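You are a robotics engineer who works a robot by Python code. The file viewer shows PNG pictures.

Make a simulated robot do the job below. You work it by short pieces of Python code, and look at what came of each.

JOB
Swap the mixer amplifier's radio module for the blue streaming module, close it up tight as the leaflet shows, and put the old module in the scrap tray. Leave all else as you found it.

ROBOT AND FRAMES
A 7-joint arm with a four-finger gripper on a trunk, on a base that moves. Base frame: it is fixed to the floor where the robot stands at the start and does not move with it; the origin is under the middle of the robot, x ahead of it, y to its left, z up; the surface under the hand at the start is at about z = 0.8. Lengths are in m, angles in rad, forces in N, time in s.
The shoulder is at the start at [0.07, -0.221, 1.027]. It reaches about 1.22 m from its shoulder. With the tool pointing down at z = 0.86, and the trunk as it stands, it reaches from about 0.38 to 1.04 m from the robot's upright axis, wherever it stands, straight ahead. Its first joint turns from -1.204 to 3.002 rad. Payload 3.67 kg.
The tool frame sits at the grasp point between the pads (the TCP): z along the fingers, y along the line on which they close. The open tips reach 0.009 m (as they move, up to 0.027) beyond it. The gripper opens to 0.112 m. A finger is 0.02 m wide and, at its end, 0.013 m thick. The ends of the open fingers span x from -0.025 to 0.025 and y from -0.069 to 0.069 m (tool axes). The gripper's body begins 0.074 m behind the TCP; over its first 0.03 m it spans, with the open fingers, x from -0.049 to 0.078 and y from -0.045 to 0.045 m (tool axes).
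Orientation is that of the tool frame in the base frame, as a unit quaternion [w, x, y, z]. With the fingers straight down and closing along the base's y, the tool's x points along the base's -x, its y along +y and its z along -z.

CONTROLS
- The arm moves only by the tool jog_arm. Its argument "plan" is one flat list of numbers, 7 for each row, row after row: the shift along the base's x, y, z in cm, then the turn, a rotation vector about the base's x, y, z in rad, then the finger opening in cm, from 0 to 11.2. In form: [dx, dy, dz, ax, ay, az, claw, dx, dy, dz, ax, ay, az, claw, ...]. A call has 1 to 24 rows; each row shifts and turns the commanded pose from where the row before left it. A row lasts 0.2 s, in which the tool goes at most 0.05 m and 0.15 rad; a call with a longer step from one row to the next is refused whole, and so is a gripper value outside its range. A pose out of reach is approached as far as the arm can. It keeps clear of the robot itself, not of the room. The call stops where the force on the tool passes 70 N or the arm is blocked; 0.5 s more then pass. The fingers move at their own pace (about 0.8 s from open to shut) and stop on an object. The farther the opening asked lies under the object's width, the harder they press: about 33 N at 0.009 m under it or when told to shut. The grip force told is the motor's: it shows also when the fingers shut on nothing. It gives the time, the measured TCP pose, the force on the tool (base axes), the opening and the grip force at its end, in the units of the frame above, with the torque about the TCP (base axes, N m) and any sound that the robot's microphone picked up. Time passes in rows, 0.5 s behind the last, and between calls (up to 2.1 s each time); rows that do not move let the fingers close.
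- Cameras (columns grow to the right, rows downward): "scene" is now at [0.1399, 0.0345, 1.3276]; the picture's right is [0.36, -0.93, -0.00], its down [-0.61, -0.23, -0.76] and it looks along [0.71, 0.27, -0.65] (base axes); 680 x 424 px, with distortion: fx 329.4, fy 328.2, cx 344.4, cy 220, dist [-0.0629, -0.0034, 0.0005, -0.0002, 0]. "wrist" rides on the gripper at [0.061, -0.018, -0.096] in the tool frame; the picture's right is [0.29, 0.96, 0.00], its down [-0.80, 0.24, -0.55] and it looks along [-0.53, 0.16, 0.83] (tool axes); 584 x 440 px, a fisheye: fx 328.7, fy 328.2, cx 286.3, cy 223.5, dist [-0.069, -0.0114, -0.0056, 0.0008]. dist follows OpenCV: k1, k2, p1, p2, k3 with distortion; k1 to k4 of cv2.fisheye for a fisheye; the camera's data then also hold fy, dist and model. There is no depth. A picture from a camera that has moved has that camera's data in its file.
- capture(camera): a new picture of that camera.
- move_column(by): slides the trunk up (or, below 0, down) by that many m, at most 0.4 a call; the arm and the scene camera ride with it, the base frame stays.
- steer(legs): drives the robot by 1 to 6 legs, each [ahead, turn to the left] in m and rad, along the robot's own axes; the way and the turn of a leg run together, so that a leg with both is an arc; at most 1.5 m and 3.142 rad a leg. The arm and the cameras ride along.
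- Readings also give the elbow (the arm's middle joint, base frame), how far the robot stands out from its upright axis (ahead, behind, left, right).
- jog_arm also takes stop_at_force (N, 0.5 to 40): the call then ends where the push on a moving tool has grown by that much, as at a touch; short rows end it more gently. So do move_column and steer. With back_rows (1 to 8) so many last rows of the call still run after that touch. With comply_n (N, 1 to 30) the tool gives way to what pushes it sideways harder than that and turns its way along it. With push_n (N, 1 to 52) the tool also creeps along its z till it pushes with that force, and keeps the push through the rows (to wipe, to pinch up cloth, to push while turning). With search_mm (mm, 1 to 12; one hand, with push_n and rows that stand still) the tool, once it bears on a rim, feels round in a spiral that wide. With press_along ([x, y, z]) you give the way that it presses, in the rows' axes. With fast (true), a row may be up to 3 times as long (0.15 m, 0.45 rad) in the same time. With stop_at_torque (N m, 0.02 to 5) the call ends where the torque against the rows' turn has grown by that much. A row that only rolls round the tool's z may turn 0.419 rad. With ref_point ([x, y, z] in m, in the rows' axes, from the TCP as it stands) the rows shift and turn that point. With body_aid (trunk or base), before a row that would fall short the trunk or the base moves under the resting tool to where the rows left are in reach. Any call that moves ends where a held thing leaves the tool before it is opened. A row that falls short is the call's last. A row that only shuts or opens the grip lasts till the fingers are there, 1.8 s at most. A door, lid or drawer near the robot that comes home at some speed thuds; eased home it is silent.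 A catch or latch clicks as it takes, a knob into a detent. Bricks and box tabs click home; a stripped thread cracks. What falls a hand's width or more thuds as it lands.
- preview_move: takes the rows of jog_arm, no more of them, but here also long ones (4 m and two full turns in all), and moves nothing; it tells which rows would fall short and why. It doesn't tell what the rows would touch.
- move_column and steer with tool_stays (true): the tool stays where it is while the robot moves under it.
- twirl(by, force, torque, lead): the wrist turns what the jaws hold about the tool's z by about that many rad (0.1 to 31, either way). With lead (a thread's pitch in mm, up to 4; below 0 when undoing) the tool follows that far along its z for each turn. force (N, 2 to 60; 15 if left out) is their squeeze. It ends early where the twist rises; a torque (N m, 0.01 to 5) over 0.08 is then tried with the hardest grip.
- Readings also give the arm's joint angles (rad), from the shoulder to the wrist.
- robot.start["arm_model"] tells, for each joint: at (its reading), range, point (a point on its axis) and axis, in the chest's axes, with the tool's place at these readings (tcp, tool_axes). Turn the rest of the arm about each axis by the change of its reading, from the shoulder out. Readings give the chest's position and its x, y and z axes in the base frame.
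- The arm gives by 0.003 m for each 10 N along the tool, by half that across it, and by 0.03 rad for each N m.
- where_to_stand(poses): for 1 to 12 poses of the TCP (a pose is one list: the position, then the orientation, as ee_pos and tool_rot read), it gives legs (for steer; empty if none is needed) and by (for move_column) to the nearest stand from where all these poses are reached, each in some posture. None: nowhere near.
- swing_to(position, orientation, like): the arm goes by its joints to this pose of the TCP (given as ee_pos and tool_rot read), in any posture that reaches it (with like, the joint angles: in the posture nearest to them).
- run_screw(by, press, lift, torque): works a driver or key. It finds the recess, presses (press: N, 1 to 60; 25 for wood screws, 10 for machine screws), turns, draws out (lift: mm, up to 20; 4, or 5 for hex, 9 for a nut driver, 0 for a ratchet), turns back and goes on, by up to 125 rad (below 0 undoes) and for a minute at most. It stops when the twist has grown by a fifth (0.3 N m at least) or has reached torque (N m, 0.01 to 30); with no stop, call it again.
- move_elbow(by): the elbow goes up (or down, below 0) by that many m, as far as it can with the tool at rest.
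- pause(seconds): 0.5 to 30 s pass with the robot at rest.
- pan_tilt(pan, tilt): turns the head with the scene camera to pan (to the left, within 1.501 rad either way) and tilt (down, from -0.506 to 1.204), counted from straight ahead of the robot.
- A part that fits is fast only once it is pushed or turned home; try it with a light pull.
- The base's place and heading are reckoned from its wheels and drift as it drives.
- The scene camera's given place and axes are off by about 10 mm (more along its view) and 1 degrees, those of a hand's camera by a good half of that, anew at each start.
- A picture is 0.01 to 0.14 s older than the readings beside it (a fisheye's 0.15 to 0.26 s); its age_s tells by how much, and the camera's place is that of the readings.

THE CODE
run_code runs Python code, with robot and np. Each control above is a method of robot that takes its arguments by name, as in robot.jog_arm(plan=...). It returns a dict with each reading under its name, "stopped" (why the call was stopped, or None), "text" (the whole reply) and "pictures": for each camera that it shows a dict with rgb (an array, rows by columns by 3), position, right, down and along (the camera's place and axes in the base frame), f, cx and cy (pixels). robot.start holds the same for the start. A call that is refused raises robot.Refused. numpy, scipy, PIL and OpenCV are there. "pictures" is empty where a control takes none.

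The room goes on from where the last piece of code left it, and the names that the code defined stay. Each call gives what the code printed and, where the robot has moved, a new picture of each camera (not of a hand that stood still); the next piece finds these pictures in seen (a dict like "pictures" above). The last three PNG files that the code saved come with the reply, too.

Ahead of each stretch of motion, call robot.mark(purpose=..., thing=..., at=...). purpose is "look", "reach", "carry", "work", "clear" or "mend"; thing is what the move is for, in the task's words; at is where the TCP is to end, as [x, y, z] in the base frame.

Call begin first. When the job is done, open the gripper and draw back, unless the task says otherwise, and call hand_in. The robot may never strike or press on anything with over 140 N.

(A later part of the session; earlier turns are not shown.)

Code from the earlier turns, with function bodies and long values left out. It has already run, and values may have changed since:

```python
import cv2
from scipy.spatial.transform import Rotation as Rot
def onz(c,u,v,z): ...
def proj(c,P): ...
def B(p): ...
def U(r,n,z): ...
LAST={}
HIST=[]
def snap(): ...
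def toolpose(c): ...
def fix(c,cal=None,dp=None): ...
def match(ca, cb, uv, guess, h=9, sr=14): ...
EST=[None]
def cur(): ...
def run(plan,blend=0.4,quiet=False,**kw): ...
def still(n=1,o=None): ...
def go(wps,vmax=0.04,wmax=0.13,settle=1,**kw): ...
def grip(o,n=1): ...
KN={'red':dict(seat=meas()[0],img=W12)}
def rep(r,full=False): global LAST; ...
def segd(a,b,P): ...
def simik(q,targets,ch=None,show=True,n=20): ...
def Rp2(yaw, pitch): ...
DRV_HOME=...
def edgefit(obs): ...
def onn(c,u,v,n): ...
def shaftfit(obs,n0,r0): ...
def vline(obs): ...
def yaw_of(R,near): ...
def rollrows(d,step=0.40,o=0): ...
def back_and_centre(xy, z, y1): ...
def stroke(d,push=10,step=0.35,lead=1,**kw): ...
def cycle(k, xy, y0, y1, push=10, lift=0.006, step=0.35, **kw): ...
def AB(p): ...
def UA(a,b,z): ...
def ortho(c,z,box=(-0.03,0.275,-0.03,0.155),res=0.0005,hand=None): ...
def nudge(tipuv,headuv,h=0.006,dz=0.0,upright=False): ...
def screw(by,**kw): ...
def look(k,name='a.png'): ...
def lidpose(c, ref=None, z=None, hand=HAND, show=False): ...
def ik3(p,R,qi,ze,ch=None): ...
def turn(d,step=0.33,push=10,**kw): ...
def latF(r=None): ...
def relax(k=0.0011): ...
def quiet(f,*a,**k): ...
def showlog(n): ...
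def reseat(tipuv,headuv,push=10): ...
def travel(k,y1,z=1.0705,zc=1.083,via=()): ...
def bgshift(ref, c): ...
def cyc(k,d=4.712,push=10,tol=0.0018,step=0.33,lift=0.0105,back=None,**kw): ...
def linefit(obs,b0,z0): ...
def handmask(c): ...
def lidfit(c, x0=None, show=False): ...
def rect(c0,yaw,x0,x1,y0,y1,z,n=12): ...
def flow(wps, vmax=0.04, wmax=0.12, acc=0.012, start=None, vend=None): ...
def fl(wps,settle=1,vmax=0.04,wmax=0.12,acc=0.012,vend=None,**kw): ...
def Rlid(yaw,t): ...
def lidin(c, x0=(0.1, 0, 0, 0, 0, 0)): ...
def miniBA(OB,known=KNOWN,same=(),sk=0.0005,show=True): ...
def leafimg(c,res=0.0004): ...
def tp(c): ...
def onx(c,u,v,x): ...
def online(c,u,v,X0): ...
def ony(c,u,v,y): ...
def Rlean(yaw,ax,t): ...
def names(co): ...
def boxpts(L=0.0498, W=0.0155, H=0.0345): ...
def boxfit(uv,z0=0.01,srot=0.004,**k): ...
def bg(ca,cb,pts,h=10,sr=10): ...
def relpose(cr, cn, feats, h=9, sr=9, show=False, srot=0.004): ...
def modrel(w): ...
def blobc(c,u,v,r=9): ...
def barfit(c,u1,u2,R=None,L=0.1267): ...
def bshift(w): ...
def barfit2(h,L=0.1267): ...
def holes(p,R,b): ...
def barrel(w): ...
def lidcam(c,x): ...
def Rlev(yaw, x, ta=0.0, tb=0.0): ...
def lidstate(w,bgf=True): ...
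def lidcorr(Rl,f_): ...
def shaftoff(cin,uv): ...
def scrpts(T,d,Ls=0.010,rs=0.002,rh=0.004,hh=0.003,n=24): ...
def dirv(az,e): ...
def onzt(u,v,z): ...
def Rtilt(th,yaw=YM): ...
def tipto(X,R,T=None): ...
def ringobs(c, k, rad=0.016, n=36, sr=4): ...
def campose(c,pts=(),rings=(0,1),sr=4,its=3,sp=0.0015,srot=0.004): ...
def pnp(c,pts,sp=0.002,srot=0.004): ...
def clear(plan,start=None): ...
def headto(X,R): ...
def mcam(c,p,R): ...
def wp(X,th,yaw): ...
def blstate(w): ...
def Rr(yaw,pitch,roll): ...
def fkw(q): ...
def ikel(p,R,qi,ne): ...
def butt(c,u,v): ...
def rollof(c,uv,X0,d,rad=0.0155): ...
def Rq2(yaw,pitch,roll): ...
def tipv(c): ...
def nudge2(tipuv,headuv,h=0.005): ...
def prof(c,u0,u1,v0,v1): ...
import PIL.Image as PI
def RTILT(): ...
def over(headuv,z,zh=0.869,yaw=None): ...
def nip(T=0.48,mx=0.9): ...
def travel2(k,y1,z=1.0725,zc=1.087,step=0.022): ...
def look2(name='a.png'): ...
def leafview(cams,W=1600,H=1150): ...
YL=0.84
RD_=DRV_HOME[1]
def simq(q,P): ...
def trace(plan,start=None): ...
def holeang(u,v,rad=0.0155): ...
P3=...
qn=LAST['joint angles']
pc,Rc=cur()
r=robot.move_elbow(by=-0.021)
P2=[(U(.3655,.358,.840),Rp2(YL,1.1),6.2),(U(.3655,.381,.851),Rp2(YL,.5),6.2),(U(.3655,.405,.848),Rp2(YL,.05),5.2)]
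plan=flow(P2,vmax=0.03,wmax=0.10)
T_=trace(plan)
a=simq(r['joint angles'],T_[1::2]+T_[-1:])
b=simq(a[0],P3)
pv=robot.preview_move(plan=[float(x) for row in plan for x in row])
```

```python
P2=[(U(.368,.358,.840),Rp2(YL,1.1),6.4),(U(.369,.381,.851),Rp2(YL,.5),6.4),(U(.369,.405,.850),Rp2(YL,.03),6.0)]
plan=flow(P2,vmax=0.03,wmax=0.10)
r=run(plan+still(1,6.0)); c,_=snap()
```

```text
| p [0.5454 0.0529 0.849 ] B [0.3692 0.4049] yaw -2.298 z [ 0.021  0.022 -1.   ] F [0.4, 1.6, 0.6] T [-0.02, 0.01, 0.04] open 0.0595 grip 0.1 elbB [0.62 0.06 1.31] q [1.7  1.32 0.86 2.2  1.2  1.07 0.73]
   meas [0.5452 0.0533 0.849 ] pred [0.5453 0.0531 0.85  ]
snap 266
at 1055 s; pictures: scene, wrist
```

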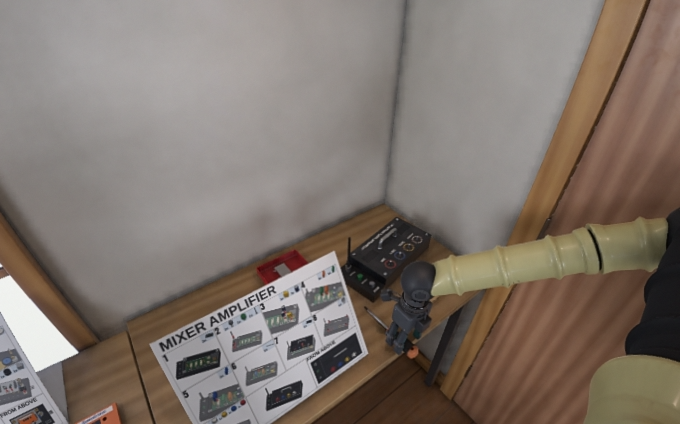

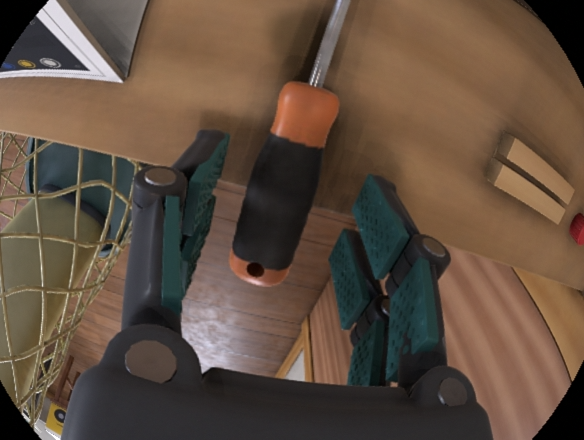

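```python
f_=fix(c)
for nm,uv,z in (('shaft0',(316.5,80),0.8115),('shaft1',(342.5,2),0.8085),('collarL',(277,110),0.8135),('collarR',(337,118),0.8135),('bandL',(233,250),0.817),('bandR',(292,262),0.817),('hole',(255,269),0.832),('butt',(257,286),0.817)):
    print(nm,np.round(B(onz(f_,*uv,z)),4))
idx=[i for i,h_ in enumerate(HIST) if np.linalg.norm(h_[0]['p']-DRV_HOME[0])<0.08]; print([(i,np.round(B(HIST[i][0]['p']),4).tolist(),HIST[i][0]['open']) for i in idx])
idx2=[i for i,h_ in enumerate(HIST[:120]) if np.linalg.norm(h_[0]['p']-U(.36,.408,.828))<0.04]; print([(i,np.round(B(HIST[i][0]['p']),4).tolist(),HIST[i][0]['open']) for i in idx2])
PI.fromarray(np.vstack([np.hstack([HIST[i][0]['rgb'] for i in idx[:2]])])).save('a.png')
if len(idx)>2: PI.fromarray(np.hstack([HIST[i][0]['rgb'] for i in idx[2:4]])).save('b.png')
```

```text
shaft0 [0.3663 0.4602 0.8115]
shaft1 [0.3659 0.4996 0.8085]
collarL [0.3543 0.4425 0.8135]
collarR [0.3799 0.447  0.8135]
bandL [0.3525 0.3683 0.817 ]
bandR [0.3839 0.3695 0.817 ]
hole [0.3643 0.3718 0.832 ]
butt [0.3704 0.3474 0.817 ]
[(24, [0.0983, 0.7295, 0.8289], 0.0496), (25, [0.0983, 0.7296, 0.8288], 0.0333)]
[(27, [0.3597, 0.4078, 0.8283], 0.0481)]
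at 1055 s; pictures: a.png
```

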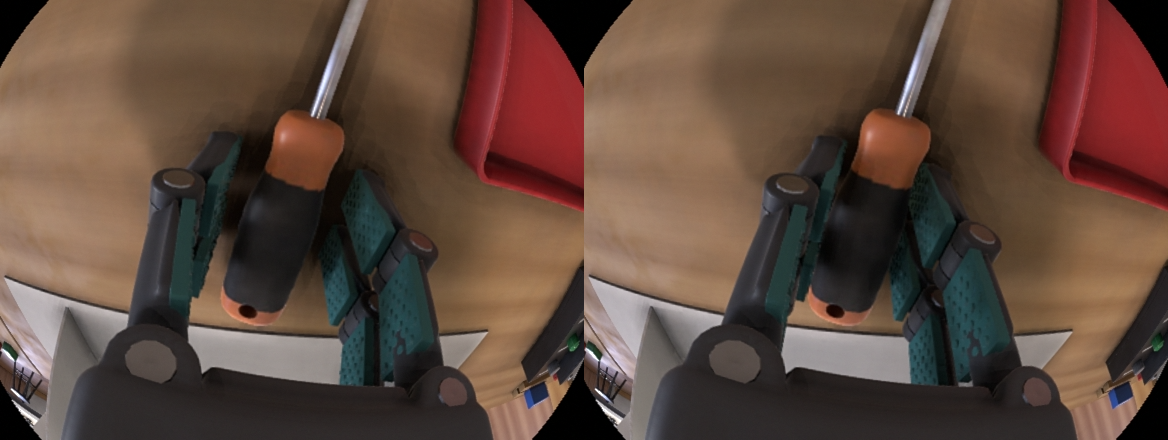

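```python
h0=HIST[24][0]; f0=fix(h0); p0,R0=toolpose(h0)
F0={nm:R0.T@(onz(f0,*uv,z)-p0) for nm,uv,z in (('shaft0',(318.5,116),0.8115),('shaft1',(357,2),0.8085),('bandL',(224,285),0.817),('bandR',(288,298),0.817),('hole',(247,311),0.832))}
F1={nm:onz(f_,*uv,z) for nm,uv,z in (('shaft0',(316.5,84),0.8115),('shaft1',(342.5,2),0.8085),('bandL',(233,250),0.817),('bandR',(292,262),0.817),('hole',(255,269),0.832))}
for k in F0: print(k,F0[k].round(4),B(F1[k]).round(4))
d0=F0['shaft1']-(F0['bandL']+F0['bandR'])/2; d1=F1['shaft1']-(F1['bandL']+F1['bandR'])/2
print('home angle in tool',np.arctan2(d0[1],d0[0]),'edge heading',np.arctan2(d1[1],d1[0]))
print('cur',B(toolpose(c)[0]),B(cur()[0]))
```

```text
shaft0 [0.0433 0.0001 0.0166] [0.3669 0.4585 0.8115]
shaft1 [ 0.0912 -0.0002  0.0197] [0.3659 0.4996 0.8085]
bandL [-0.0443 -0.017   0.011 ] [0.3525 0.3683 0.817 ]
bandR [-0.0438  0.015   0.011 ] [0.3839 0.3695 0.817 ]
hole [-0.0422 -0.0047 -0.004 ] [0.3643 0.3718 0.832 ]
home angle in tool 0.006059303212653873 edge heading 0.8531070642682358
cur [0.3684 0.4053 0.8491] [0.3689 0.405  0.8496]
at 1055 s; pictures: none, as the robot has not moved
```

```python
RG2=Rp2(0.857,0)
robot.mark(purpose="reach",thing="screwdriver",at=list(U(.3682,.4145,.8285)))
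r=go([(U(.3682,.4135,.838),RG2,5.0,0.012),(U(.3682,.4145,.8287),RG2,5.0,0.006)],settle=1,stop_at_force=8)
if not r['stopped']:
    r=grip(1.8); c,_=snap()
    PI.fromarray(np.hstack([HIST[25][0]['rgb'],c['rgb']])).save('a.png')
```

```text
| p [0.5516 0.0593 0.8284] B [0.3695 0.4138] yaw -2.283 z [ 0.003 -0.003 -1.   ] F [0.5, 0.8, -0.4] T [-0.04, 0.0, 0.0] open 0.0494 grip 0.1 elbB [0.61 0.09 1.3 ] q [1.67 1.27 0.85 2.15 1.22 1.04 0.72]
   meas [0.5516 0.0604 0.8276] pred [0.5511 0.0607 0.8287]
 | p [0.5511 0.0607 0.8277] B [0.3682 0.4145] yaw -2.283 z [ 0.003 -0.003 -1.   ] F [0.1, -0.2, 0.2] T [0.01, 0.05, -0.03] open 0.0333 grip 33.0 elbB [0.62 0.09 1.3 ] q [1.67 1.26 0.85 2.15 1.22 1.04 0.71]
    ['mean force: [-0.03, 0.02, 0.22]']
   meas [0.5515 0.0613 0.8277] pred [0.5513 0.0606 0.8283]
snap 267
at 1057 s; pictures: scene, wrist, a.png
```

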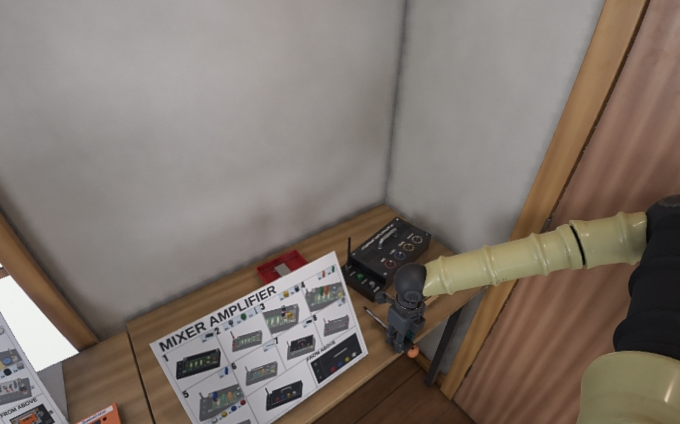

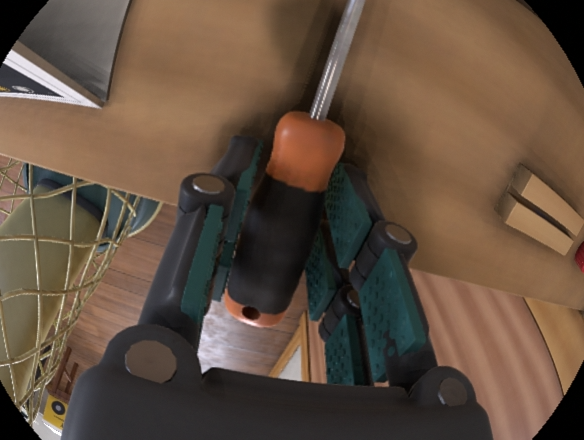

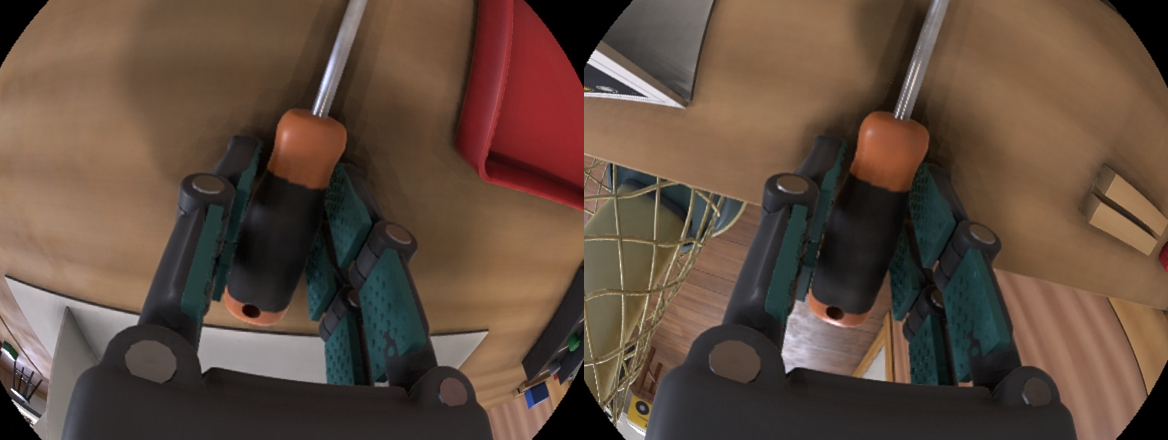

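```python
robot.mark(purpose="carry",thing="screwdriver",at=list(DRV_HOME[0]))
P3=[(U(.368,.417,.88),RG2,1.8),(U(.368,.428,.97),RG2,1.8),(U(.37,.485,1.075),RG2,1.8),(U(.33,.62,1.128),RG2,1.8),(U(.2,.72,1.1),RD_,1.8),(U(.115,.738,1.0),RD_,1.8),(DRV_HOME[0]+[0,0,0.075],RD_,1.8)]
plan=flow(P3,vmax=0.046,wmax=0.12,acc=0.014); T_=trace(plan); print(len(plan),clear(plan))
q3=simik(LAST['joint angles'],T_[1::3]+T_[-1:]+[(DRV_HOME[0],RD_)])
pv=robot.preview_move(plan=[float(x) for row in plan for x in row]); print(pv['text'])
if 'every row' in pv['text'] and len(plan)<24:
    r=run(plan+still(1,1.8)); c,_=snap()
```

```text
21 {'ant': 0.133, 'shaft': 0.169, 'handle': 0.23, 'FLscrew': 0.129}
[1.74 1.3  0.88 2.19 1.28 1.11 0.69] elb [0.62 0.07 1.31] maxr 0.62 fore 0.173 hand 0.094 lim 0.32 j6 1.05
[1.92 1.36 0.98 2.24 1.47 1.33 0.63] elb [0.62 0.04 1.34] maxr 0.62 fore 0.191 hand 0.100 lim 0.27 j6 1.13
[2.01 1.22 1.08 2.1  1.66 1.43 0.59] elb [0.61 0.1  1.38] maxr 0.62 fore 0.239 hand 0.114 lim 0.28 j6 1.33
[1.98 0.97 1.13 1.88 1.76 1.41 0.62] elb [0.57 0.22 1.42] maxr 0.61 fore 0.278 hand 0.062 lim 0.42 j6 1.41
[1.91 0.72 1.15 1.75 1.79 1.34 0.86] elb [0.5  0.33 1.43] maxr 0.57 fore 0.287 hand 0.066 lim 0.60 j6 1.34
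[1.8  0.55 1.14 1.68 1.74 1.24 1.01] elb [0.44 0.41 1.4 ] maxr 0.50 fore 0.227 hand 0.117 lim 0.67 j6 1.24
[1.68 0.49 1.08 1.66 1.63 1.13 1.08] elb [0.42 0.43 1.34] maxr 0.44 fore 0.140 hand 0.137 lim 0.77 j6 1.13
[1.66 0.48 1.08 1.65 1.62 1.12 1.08] elb [0.42 0.44 1.33] maxr 0.42 fore 0.130 hand 0.136 lim 0.85 j6 1.12
[1.58 0.45 1.04 1.59 1.57 1.05 1.08] elb [0.4  0.45 1.29] maxr 0.42 fore 0.079 hand 0.136 lim 0.85 j6 1.05
every row is in reach
 | p [0.5626 0.4753 0.9029] B [0.0988 0.7298] yaw -2.484 z [-0.001 -0.003 -1.   ] F [0.3, 0.3, -1.0] T [-0.05, 0.02, -0.01] open 0.0333 grip 33.0 elbB [0.42 0.43 1.34] q [1.66 0.48 1.06 1.65 1.62 1.1  1.09]
   meas [0.5623 0.4756 0.9028] pred [0.5618 0.4756 0.9033]
snap 268
at 1062 s; pictures: scene, wrist
```

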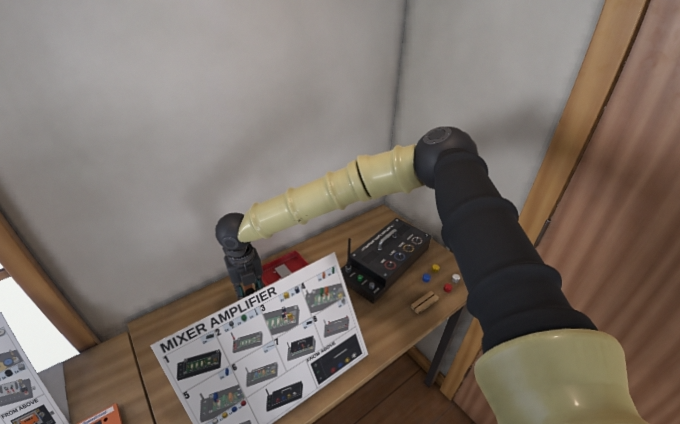

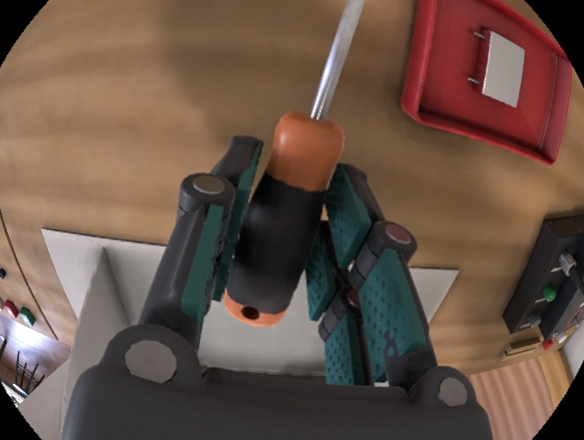

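```python
H_=DRV_HOME[0]
r=fl([(H_+[0,0,0.008],RD_,1.8)],settle=0,vmax=0.025,acc=0.01)
r=go([(H_+[0,0,-0.001],RD_,1.8)],vmax=0.002,settle=2,stop_at_force=3)
c,_=snap()
PI.fromarray(np.hstack([HIST[25][0]['rgb'],c['rgb']])).save('a.png')
```

```text
5 rows
 | p [0.5616 0.4761 0.8359] B [0.0975 0.7298] yaw -2.484 z [ 0.001 -0.004 -1.   ] F [0.0, 0.2, -1.1] T [-0.05, 0.01, 0.03] open 0.0333 grip 32.6 elbB [0.4  0.44 1.3 ] q [1.59 0.45 1.03 1.6  1.58 1.04 1.09]
   meas [0.5619 0.476  0.8364] pred [0.5618 0.4756 0.8363]
STOP stopped in row 7: the force on the tool changed by as much as was asked; the commanded pose now lies on the row's line, as far along as the tool got | p [0.5603 0.4747 0.8282] B [0.0975 0.7279] yaw -2.484 z [ 0.003 -0.001 -1.   ] F [0.2, 0.1, -0.4] T [-0.01, 0.0, -0.01] open 0.0173 grip 0.1 elbB [0.4  0.45 1.3 ] q [1.58 0.44 1.02 1.59 1.57 1.03 1.09]
    ['mean force: [0.49, 0.26, -0.31]']
   meas [0.5614 0.4749 0.8289] pred [0.5618 0.4756 0.8273]
snap 269
at 1066 s; pictures: scene, wrist, a.png
```

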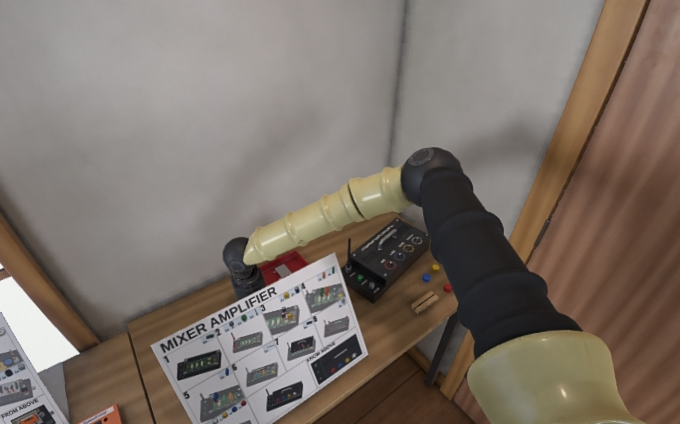

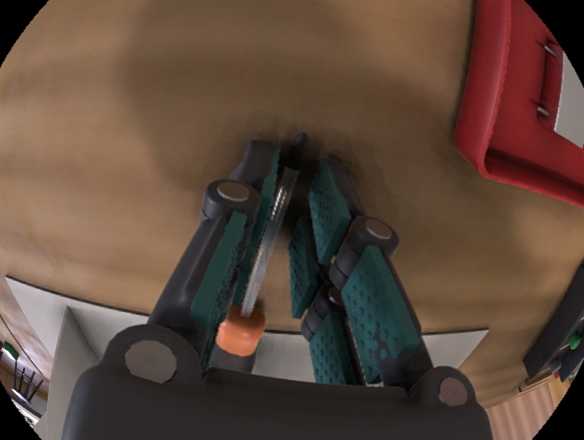

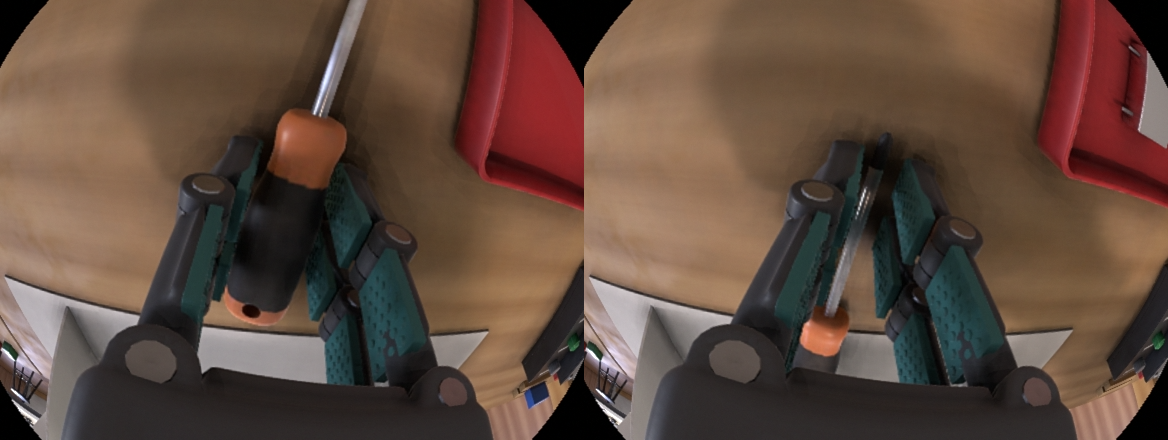

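```python
print(LAST['text'])
f_=fix(c); p_,R_=toolpose(c)
for nm,uv,z in (('tip',(303,133),0.804),('shaft mid',(288,175),0.806),('shaft mid2',(268,240),0.809),('shaft0',(247,313),0.8125),('collar end',(238,354),0.826)):
    X=onz(f_,*uv,z); print(nm,B(X).round(4),(R_.T@(X-p_)).round(4))
h0=HIST[24][0]
for uv in ((8,277),(487,331),(66,308),(487,178)):
    m,q=match(HIST[25][0],c,uv,uv,h=6,sr=6) if uv[0]>14 else ((0,0),0); print(uv,np.round(np.array(m)-uv,1),round(q,2))
s_now=HIST[-1][1]; s_old=HIST[-8][1]
for uv in ((175,345),(330,262),(340,372),(250,350),(250,400)):
    m,q=match(s_old,s_now,uv,uv,h=10,sr=6); print('scene',uv,np.round(np.array(m)-uv,1),round(q,2))
for uv in ((430,298),(375,290),(490,283)):
    m,q=match(s_old,s_now,uv,uv,h=10,sr=6); print('scene ref',uv,np.round(np.array(m)-uv,1),round(q,2))
PI.fromarray(cv2.resize(np.clip(c['rgb'][110:400,170:400]*1.4,0,255).astype(np.uint8),None,fx=4,fy=4,interpolation=cv2.INTER_CUBIC)).save('a.png')
```

```text
clock: 1066.0
ee_pos: [0.5603, 0.4747, 0.8282]
tool_rot: [0.001, 0.947, 0.323, 0.001]
wrist_force: [0.2, 0.1, -0.4]
mean force: [0.49, 0.26, -0.31]
torque: [-0.01, 0.0, -0.01]
opening: 0.0173
grasp_force: 0.1
joint angles: [1.581, 0.443, 1.025, 1.59, 1.571, 1.03, 1.091]
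elbow: [0.5953, 0.0641, 1.2982]
joints allow a turn about the tool's z of: [1.92, -4.014]
trunk travel left (down, up): [-0.76, 0.08]
robot x, y, heading: [-0.0951, 0.0893, 0.606]
stands out: [0.844, 0.28, 0.3, 0.512]
chest position: [-0.0946, 0.0906, 1.312]
chest axes: [[0.8233, 0.5676, -0.0003], [-0.5676, 0.8233, 0.0003], [0.0004, -0.0001, 1.0]]
head pan, tilt: [-0.421, 0.679]
stopped in row 7: the force on the tool changed by as much as was asked; the commanded pose now lies on the row's line, as far along as the tool got
tip [0.1028 0.7621 0.804 ] [ 0.0325 -0.0019  0.0257]
shaft mid [0.0989 0.7436 0.806 ] [ 0.0137 -0.0024  0.0237]
shaft mid2 [0.0934 0.7114 0.809 ] [-0.019  -0.0021  0.0206]
shaft0 [0.0857 0.6625 0.8125] [-0.0685 -0.001   0.017 ]
collar end [0.082  0.6397 0.826 ] [-0.0916 -0.0006  0.0035]
(8, 277) [  -8 -277] 0
(487, 331) [ 0.2 -1.5] 0.98
(66, 308) [ 0.8 -0.2] 0.99
(487, 178) [-0.8 -4.8] 0.95
scene (175, 345) [1.  1.2] 1.0
scene (330, 262) [0.2 1.5] 0.97
scene (340, 372) [-0.2  1.2] 1.0
scene (250, 350) [0.8 1. ] 1.0
scene (250, 400) [0.5 1. ] 0.99
scene ref (430, 298) [0.2 0.8] 0.9
scene ref (375, 290) [0. 1.] 0.94
scene ref (490, 283) [6.  0.2] -0.01
at 1066 s; pictures: a.png
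```

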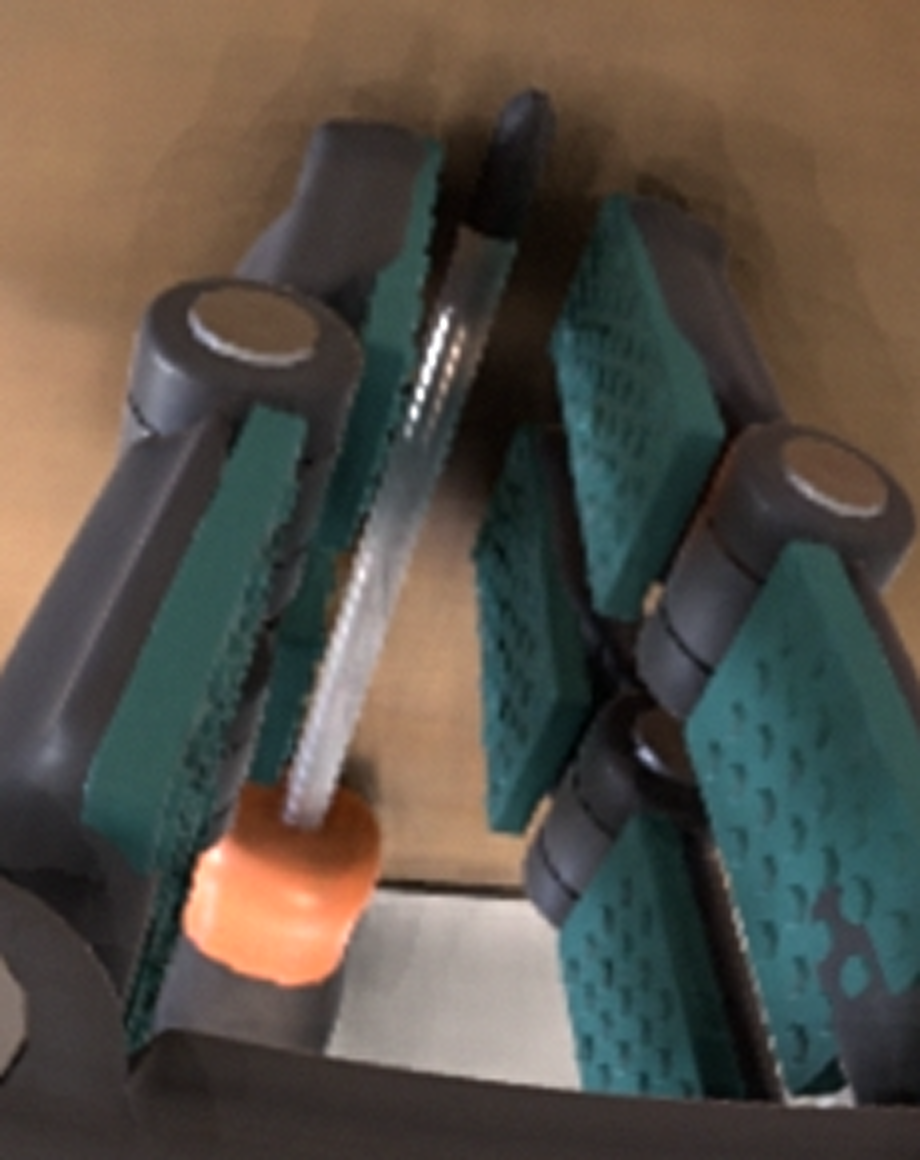

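```python
p_,R_=cur(); hx=RD_[:,0]; hy=RD_[:,1]
for back in (0.02,0.028,0.035):
    G=p_-hx*back; q=simik(LAST['joint angles'],[(G,RD_),(G+hx*0.112+[0,0,0.008],RD_)]); print(back,B(G),B(G+hx*0.112))
cb=[h_[0] for h_ in HIST if abs(B(h_[0]['p'])[0]-0.438)<0.01 and abs(B(h_[0]['p'])[1]-0.702)<0.01 and abs(yaw_of(h_[0]['R'],0.4)-0.44)<0.05][-1]
for uv in ((110,257),(200,254),(420,236),(560,220)): print(B(onz(fix(cb),*uv,0.80)))
PI.fromarray(cv2.resize(cb['rgb'][190:330,60:584],None,fx=2.5,fy=2.5,interpolation=cv2.INTER_CUBIC)).save('a.png')
```

```text
[1.59 0.46 1.01 1.64 1.55 1.02 1.13] elb [0.41 0.44 1.3 ] maxr 0.41 fore 0.071 hand 0.116 lim 0.85 j6 1.02
[1.54 0.36 1.08 1.31 1.68 1.08 0.88] elb [0.36 0.47 1.28] maxr 0.41 fore 0.071 hand 0.116 lim 0.76 j6 1.03
0.02 [0.0947 0.7091 0.8289] [0.1143 0.8193 0.8289]
[1.59 0.46 1.01 1.66 1.54 1.02 1.15] elb [0.41 0.44 1.3 ] maxr 0.41 fore 0.067 hand 0.108 lim 0.85 j6 1.02
[1.55 0.37 1.08 1.34 1.67 1.08 0.9 ] elb [0.37 0.47 1.28] maxr 0.41 fore 0.067 hand 0.108 lim 0.77 j6 1.02
0.028 [0.0932 0.7012 0.8289] [0.1129 0.8115 0.8289]
[1.59 0.47 1.01 1.68 1.53 1.02 1.16] elb [0.41 0.44 1.3 ] maxr 0.41 fore 0.063 hand 0.101 lim 0.83 j6 1.02
[1.55 0.37 1.07 1.36 1.67 1.07 0.91] elb [0.37 0.47 1.28] maxr 0.41 fore 0.063 hand 0.101 lim 0.78 j6 1.02
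0.035 [0.092  0.6943 0.8289] [0.1117 0.8046 0.8289]
[0.7557 0.9144 0.8   ]
[0.5891 0.9186 0.8   ]
[0.2619 0.92   0.8   ]
[-0.0789  0.9244  0.8   ]
at 1066 s; pictures: a.png
```

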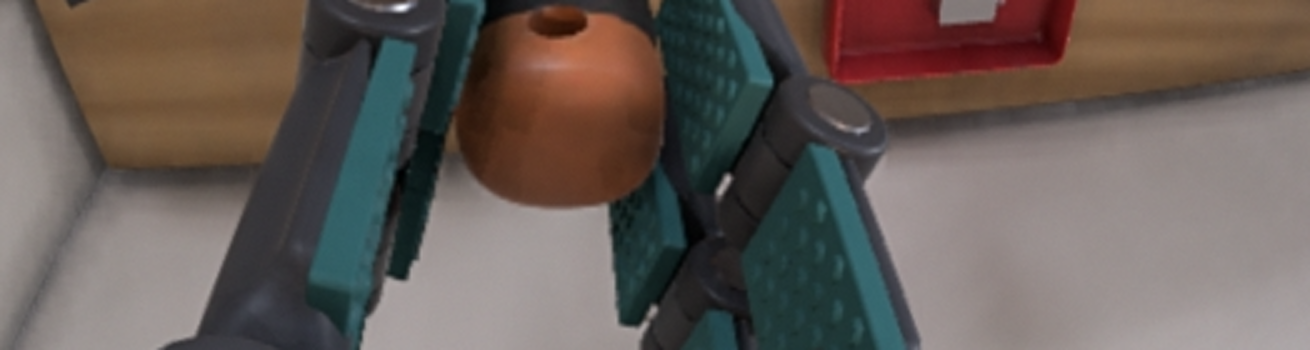

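```python
G=p_-hx*0.025-hy*0.0016; G[2]=0.8292
robot.mark(purpose="mend",thing="screwdriver",at=list(G))
r=go([(G,RD_,1.8)],vmax=0.009,settle=1,stop_at_force=5)
if not r['stopped']:
    r=grip(0.2); c,_=snap()
    PI.fromarray(cv2.resize(np.clip(c['rgb'][60:400,170:420]*1.4,0,255).astype(np.uint8),None,fx=3,fy=3,interpolation=cv2.INTER_CUBIC)).save('a.png')
```

```text
STOP stopped in row 1: the held thing left the tool; the commanded pose is now the measured one | p [0.5605 0.4749 0.8283] B [0.0975 0.7281] yaw -2.484 z [ 0.001 -0.004 -1.   ] F [-0.3, -0.7, 0.4] T [-0.05, 0.01, -0.01] open 0.0173 grip 0.0 elbB [0.4  0.45 1.3 ] q [1.58 0.44 1.02 1.59 1.57 1.03 1.09]
   meas [0.5616 0.4751 0.829 ] pred [0.5407 0.4609 0.8292]
at 1067 s; pictures: scene, wrist
```

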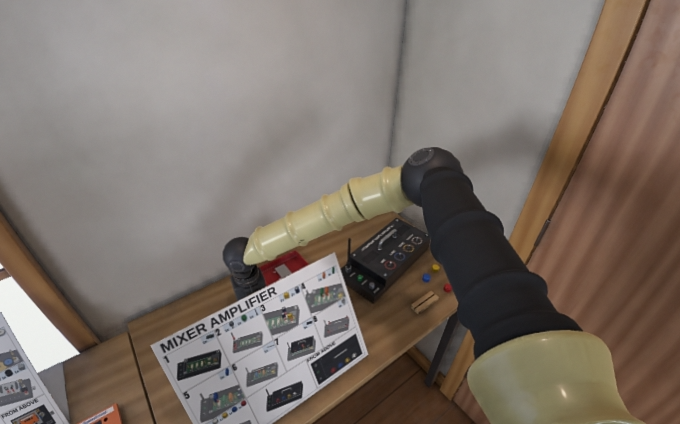

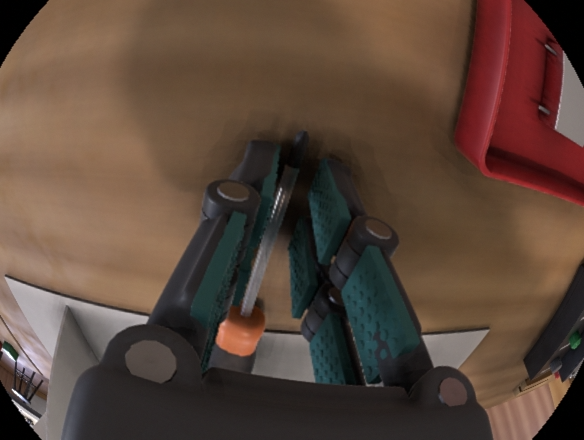

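```python
r=go([(G,RD_,2.2)],vmax=0.009,settle=1,stop_at_force=5)
if not r['stopped']:
    r=grip(0.2); c,_=snap()
    PI.fromarray(cv2.resize(np.clip(c['rgb'][60:400,170:420]*1.4,0,255).astype(np.uint8),None,fx=3,fy=3,interpolation=cv2.INTER_CUBIC)).save('a.png')
```

```text
| p [0.5398 0.461  0.8293] B [0.0914 0.7039] yaw -2.484 z [ 0.001 -0.002 -1.   ] F [0.4, -0.1, 0.7] T [-0.02, -0.01, 0.02] open 0.0217 grip 0.1 elbB [0.4  0.44 1.3 ] q [1.59 0.46 1.01 1.66 1.54 1.02 1.15]
   meas [0.5404 0.4612 0.8294] pred [0.5407 0.4609 0.8292]
 | p [0.5397 0.4604 0.8292] B [0.0918 0.7034] yaw -2.484 z [ 0.001 -0.002 -1.   ] F [-0.2, 0.6, 0.2] T [0.03, 0.0, -0.03] open 0.0065 grip 32.5 elbB [0.41 0.44 1.3 ] q [1.59 0.46 1.01 1.66 1.54 1.02 1.15]
    ['mean force: [0.11, -0.6, -0.03]']
   meas [0.5403 0.461  0.8292] pred [0.5406 0.461  0.8293]
snap 270
at 1069 s; pictures: scene, wrist, a.png
```

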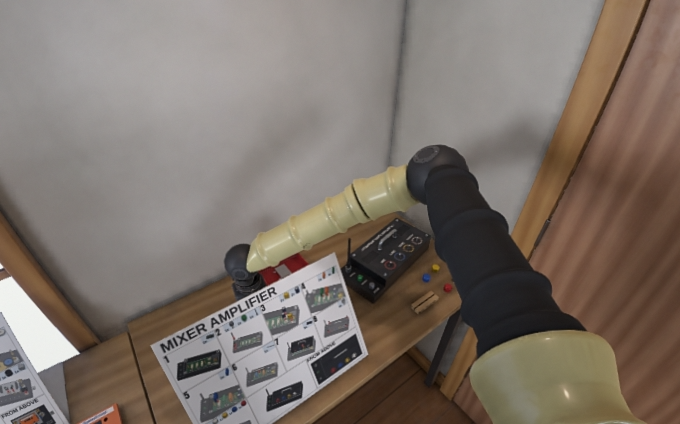

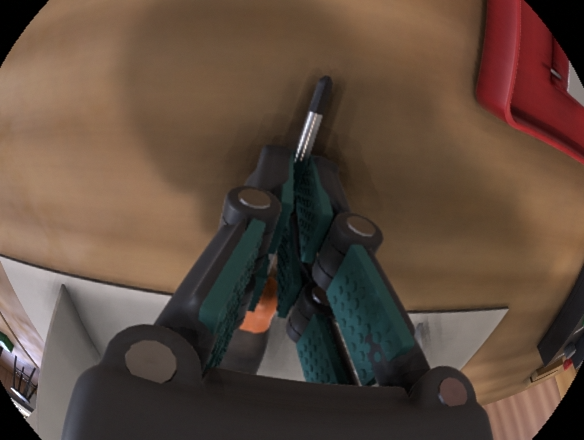

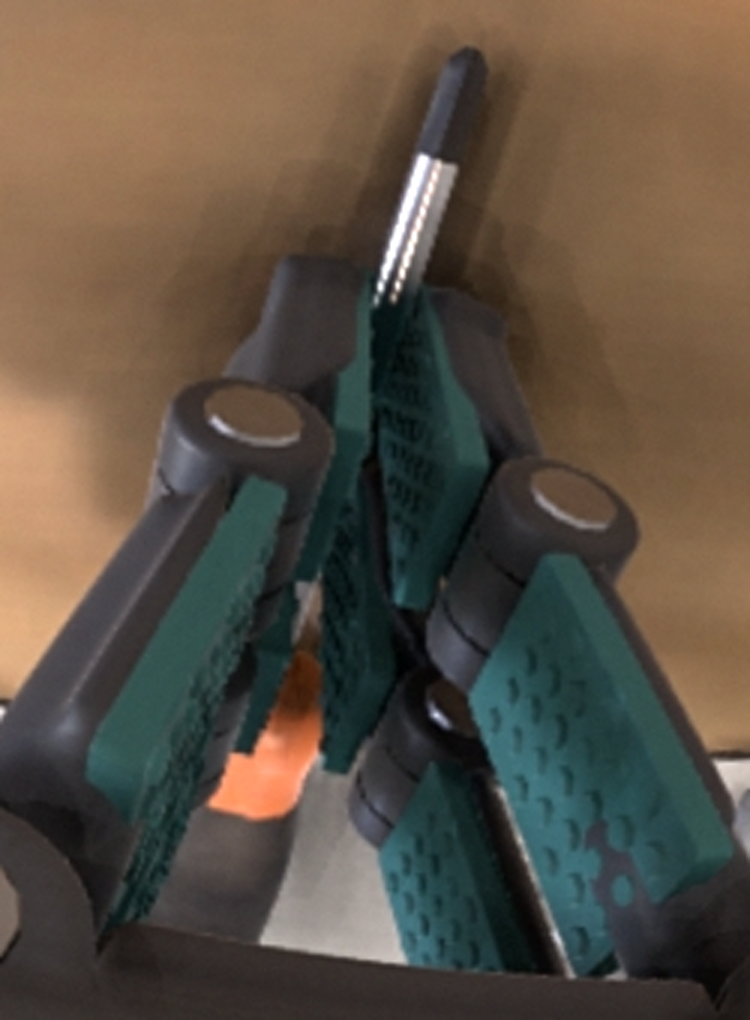

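```python
G2=G+hx*0.111+hy*0.0012
robot.mark(purpose="mend",thing="screwdriver",at=list(G2))
r=go([(G+[0,0,0.008]+hx*0.004,RD_,0.2,0.004)],settle=0,stop_at_force=6)
c,_=snap()
if not r['stopped']:
    r=fl([(G2+[0,0,0.008],RD_,0.2)],settle=1,vmax=0.016,acc=0.006); c2,_=snap()
    PI.fromarray(np.hstack([c['rgb'],c2['rgb']])).save('a.png')
```

```text
| p [0.545  0.4641 0.8367] B [0.0932 0.7097] yaw -2.486 z [ 0.  0. -1.] F [-0.1, 0.3, -0.3] T [0.05, -0.03, 0.01] open 0.0065 grip 32.0 elbB [0.41 0.44 1.31] q [1.6  0.46 1.01 1.66 1.55 1.03 1.14]
   meas [0.5449 0.4643 0.8373] pred [0.5438 0.4633 0.8372]
snap 271
9 rows
 | p [0.6288 0.5266 0.8366] B [0.1135 0.8123] yaw -2.484 z [-0.001 -0.003 -1.   ] F [0.1, -0.7, -1.0] T [0.05, -0.01, 0.05] open 0.0065 grip 32.4 elbB [0.36 0.47 1.28] q [1.55 0.36 1.06 1.34 1.68 1.07 0.9 ]
   meas [0.6281 0.5276 0.8368] pred [0.6291 0.5279 0.8371]
snap 272
at 1072 s; pictures: scene, wrist, a.png
```

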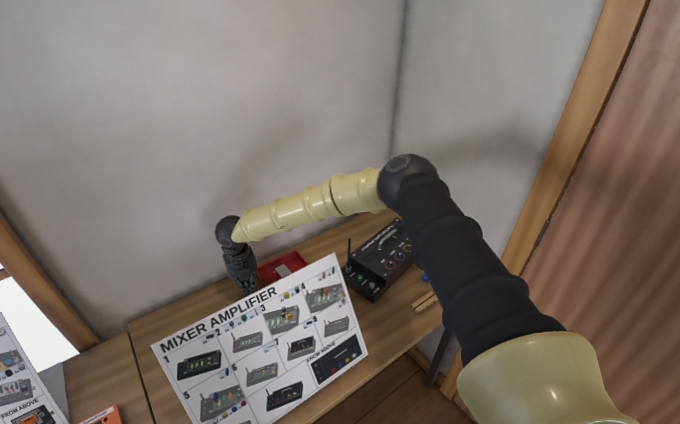

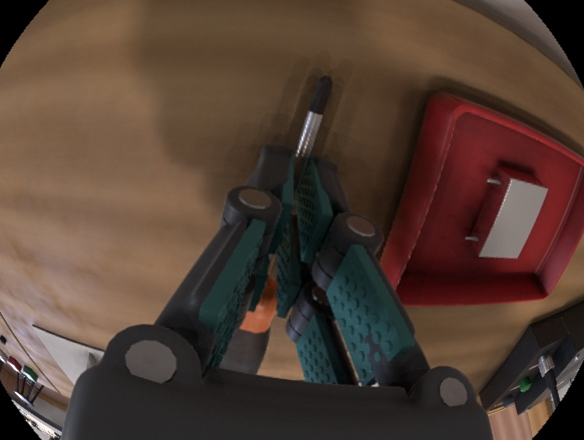

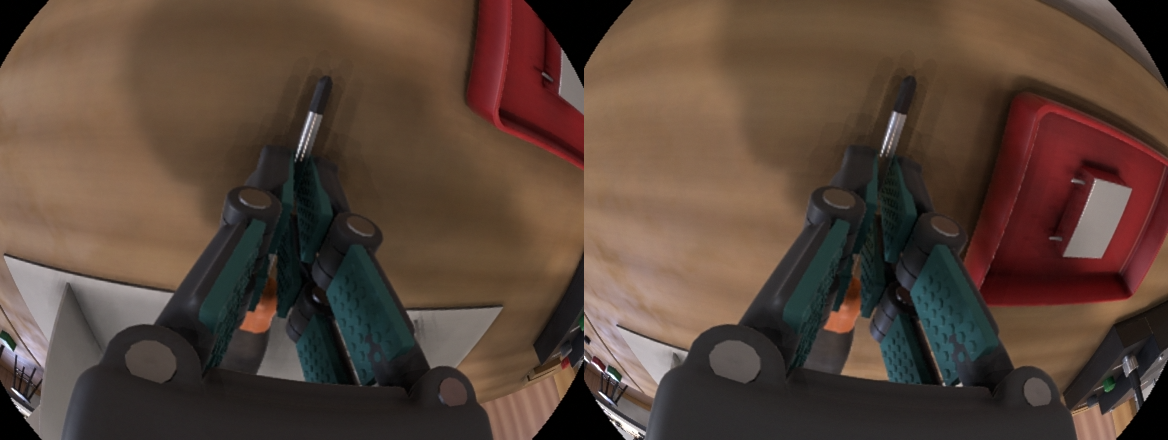

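```python
Rt_=Rot.from_rotvec(np.cross(hx,[0,0,1.])*0.012).as_matrix()@RD_
r=go([(G2+[0,0,0.0002],Rt_,0.2)],vmax=0.002,settle=1,stop_at_force=3)
c,_=snap()
robot.mark(purpose="clear",thing="screwdriver",at=list(G2+[0,0,0.06]))
r=run(still(1,2.6),blend=0); c2,_=snap()
PI.fromarray(np.hstack([c['rgb'],c2['rgb']])).save('a.png')
```

```text
| p [0.6286 0.5275 0.8288] B [0.1127 0.8128] yaw -2.480 z [ 0.008  0.009 -1.   ] F [-0.2, 0.7, -1.1] T [0.06, -0.05, 0.0] open 0.0065 grip 32.8 elbB [0.36 0.47 1.28] q [1.55 0.36 1.06 1.34 1.67 1.05 0.9 ]
   meas [0.6292 0.5271 0.8289] pred [0.6291 0.5279 0.8293]
snap 273
 | p [0.6289 0.5275 0.8285] B [0.113 0.813] yaw -2.480 z [ 0.008  0.009 -1.   ] F [0.7, 0.3, -0.7] T [0.0, -0.01, 0.02] open 0.0256 grip 0.0 elbB [0.36 0.47 1.28] q [1.55 0.36 1.06 1.34 1.67 1.05 0.9 ]
    ['mean force: [0.16, 0.3, -0.64]']
   meas [0.6295 0.5271 0.8287] pred [0.6292 0.5276 0.8292]
snap 274
at 1074 s; pictures: scene, wrist, a.png
```

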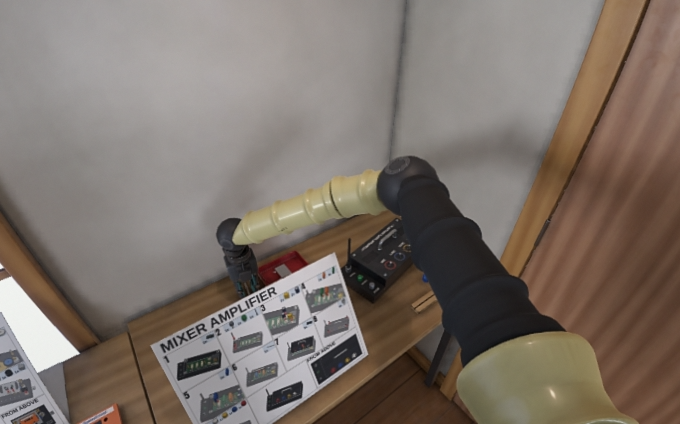

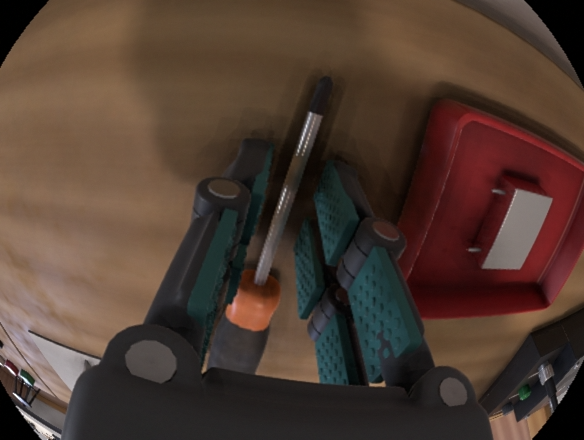

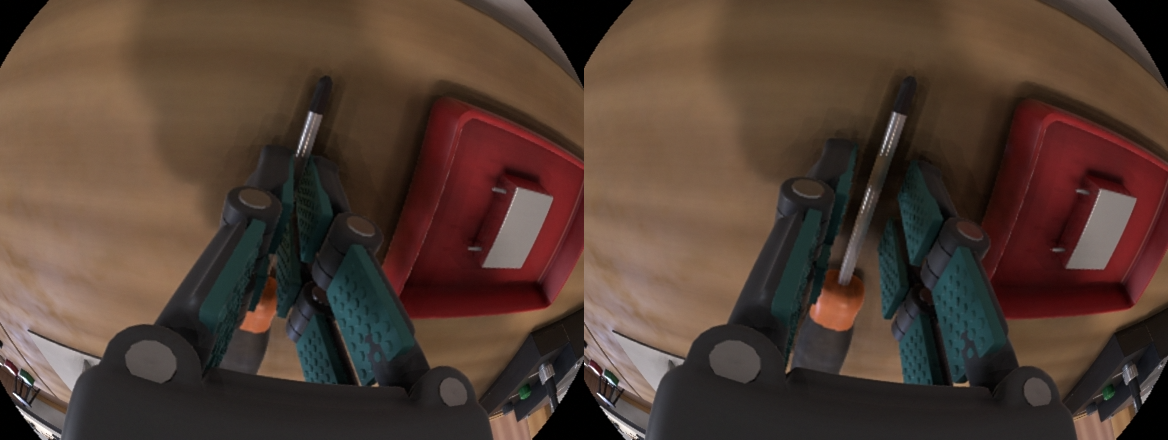

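```python
robot.mark(purpose="clear",thing="screwdriver",at=list(U(.115,.75,.96)))
r=fl([(G2+[0,0,0.035],RD_,2.6),(U(.113,.785,.91),RD_,3.8),(U(.118,.745,.975),RD_,3.8)],settle=0,vmax=0.04,acc=0.014)
c,_=snap(); f_=fix(c)
PI.fromarray(cv2.resize(np.clip(c['rgb'][0:300,170:420]*1.3,0,255).astype(np.uint8),None,fx=3,fy=3,interpolation=cv2.INTER_CUBIC)).save('a.png')
print(proj(f_,[U(0.086,0.675,0.817),U(0.123,0.874,0.804)]))
for k in KN: print(k,B(KN[k]['park']),B(KN[k]['seat']),AB(KN[k]['seat']))
```

```text
7 rows
 | p [0.5867 0.473  0.9759] B [0.1182 0.7443] yaw -2.480 z [ 0.001  0.003 -1.   ] F [0.0, -0.3, -0.7] T [0.01, -0.01, 0.01] open 0.0379 grip 0.0 elbB [0.43 0.42 1.37] q [1.74 0.51 1.1  1.65 1.69 1.18 1.02]
   meas [0.5868 0.4729 0.9758] pred [0.587  0.4737 0.975 ]
snap 275
[[239.4257 190.362 ]
 [309.278  -23.5618]]
red [0.6236 0.4543 0.8276] [0.5015 0.5998 0.8966] [0.0442 0.0117 0.8966]
blue [0.6022 0.524  0.8275] [0.5543 0.6106 0.8963] [0.0981 0.0127 0.8963]
yel [0.6571 0.5346 0.8276] [0.6046 0.6191 0.8968] [0.1491 0.0119 0.8968]
white [0.6764 0.4638 0.8272] [0.6549 0.6282 0.8958] [0.2003 0.0117 0.8958]
at 1076 s; pictures: scene, wrist, a.png
```

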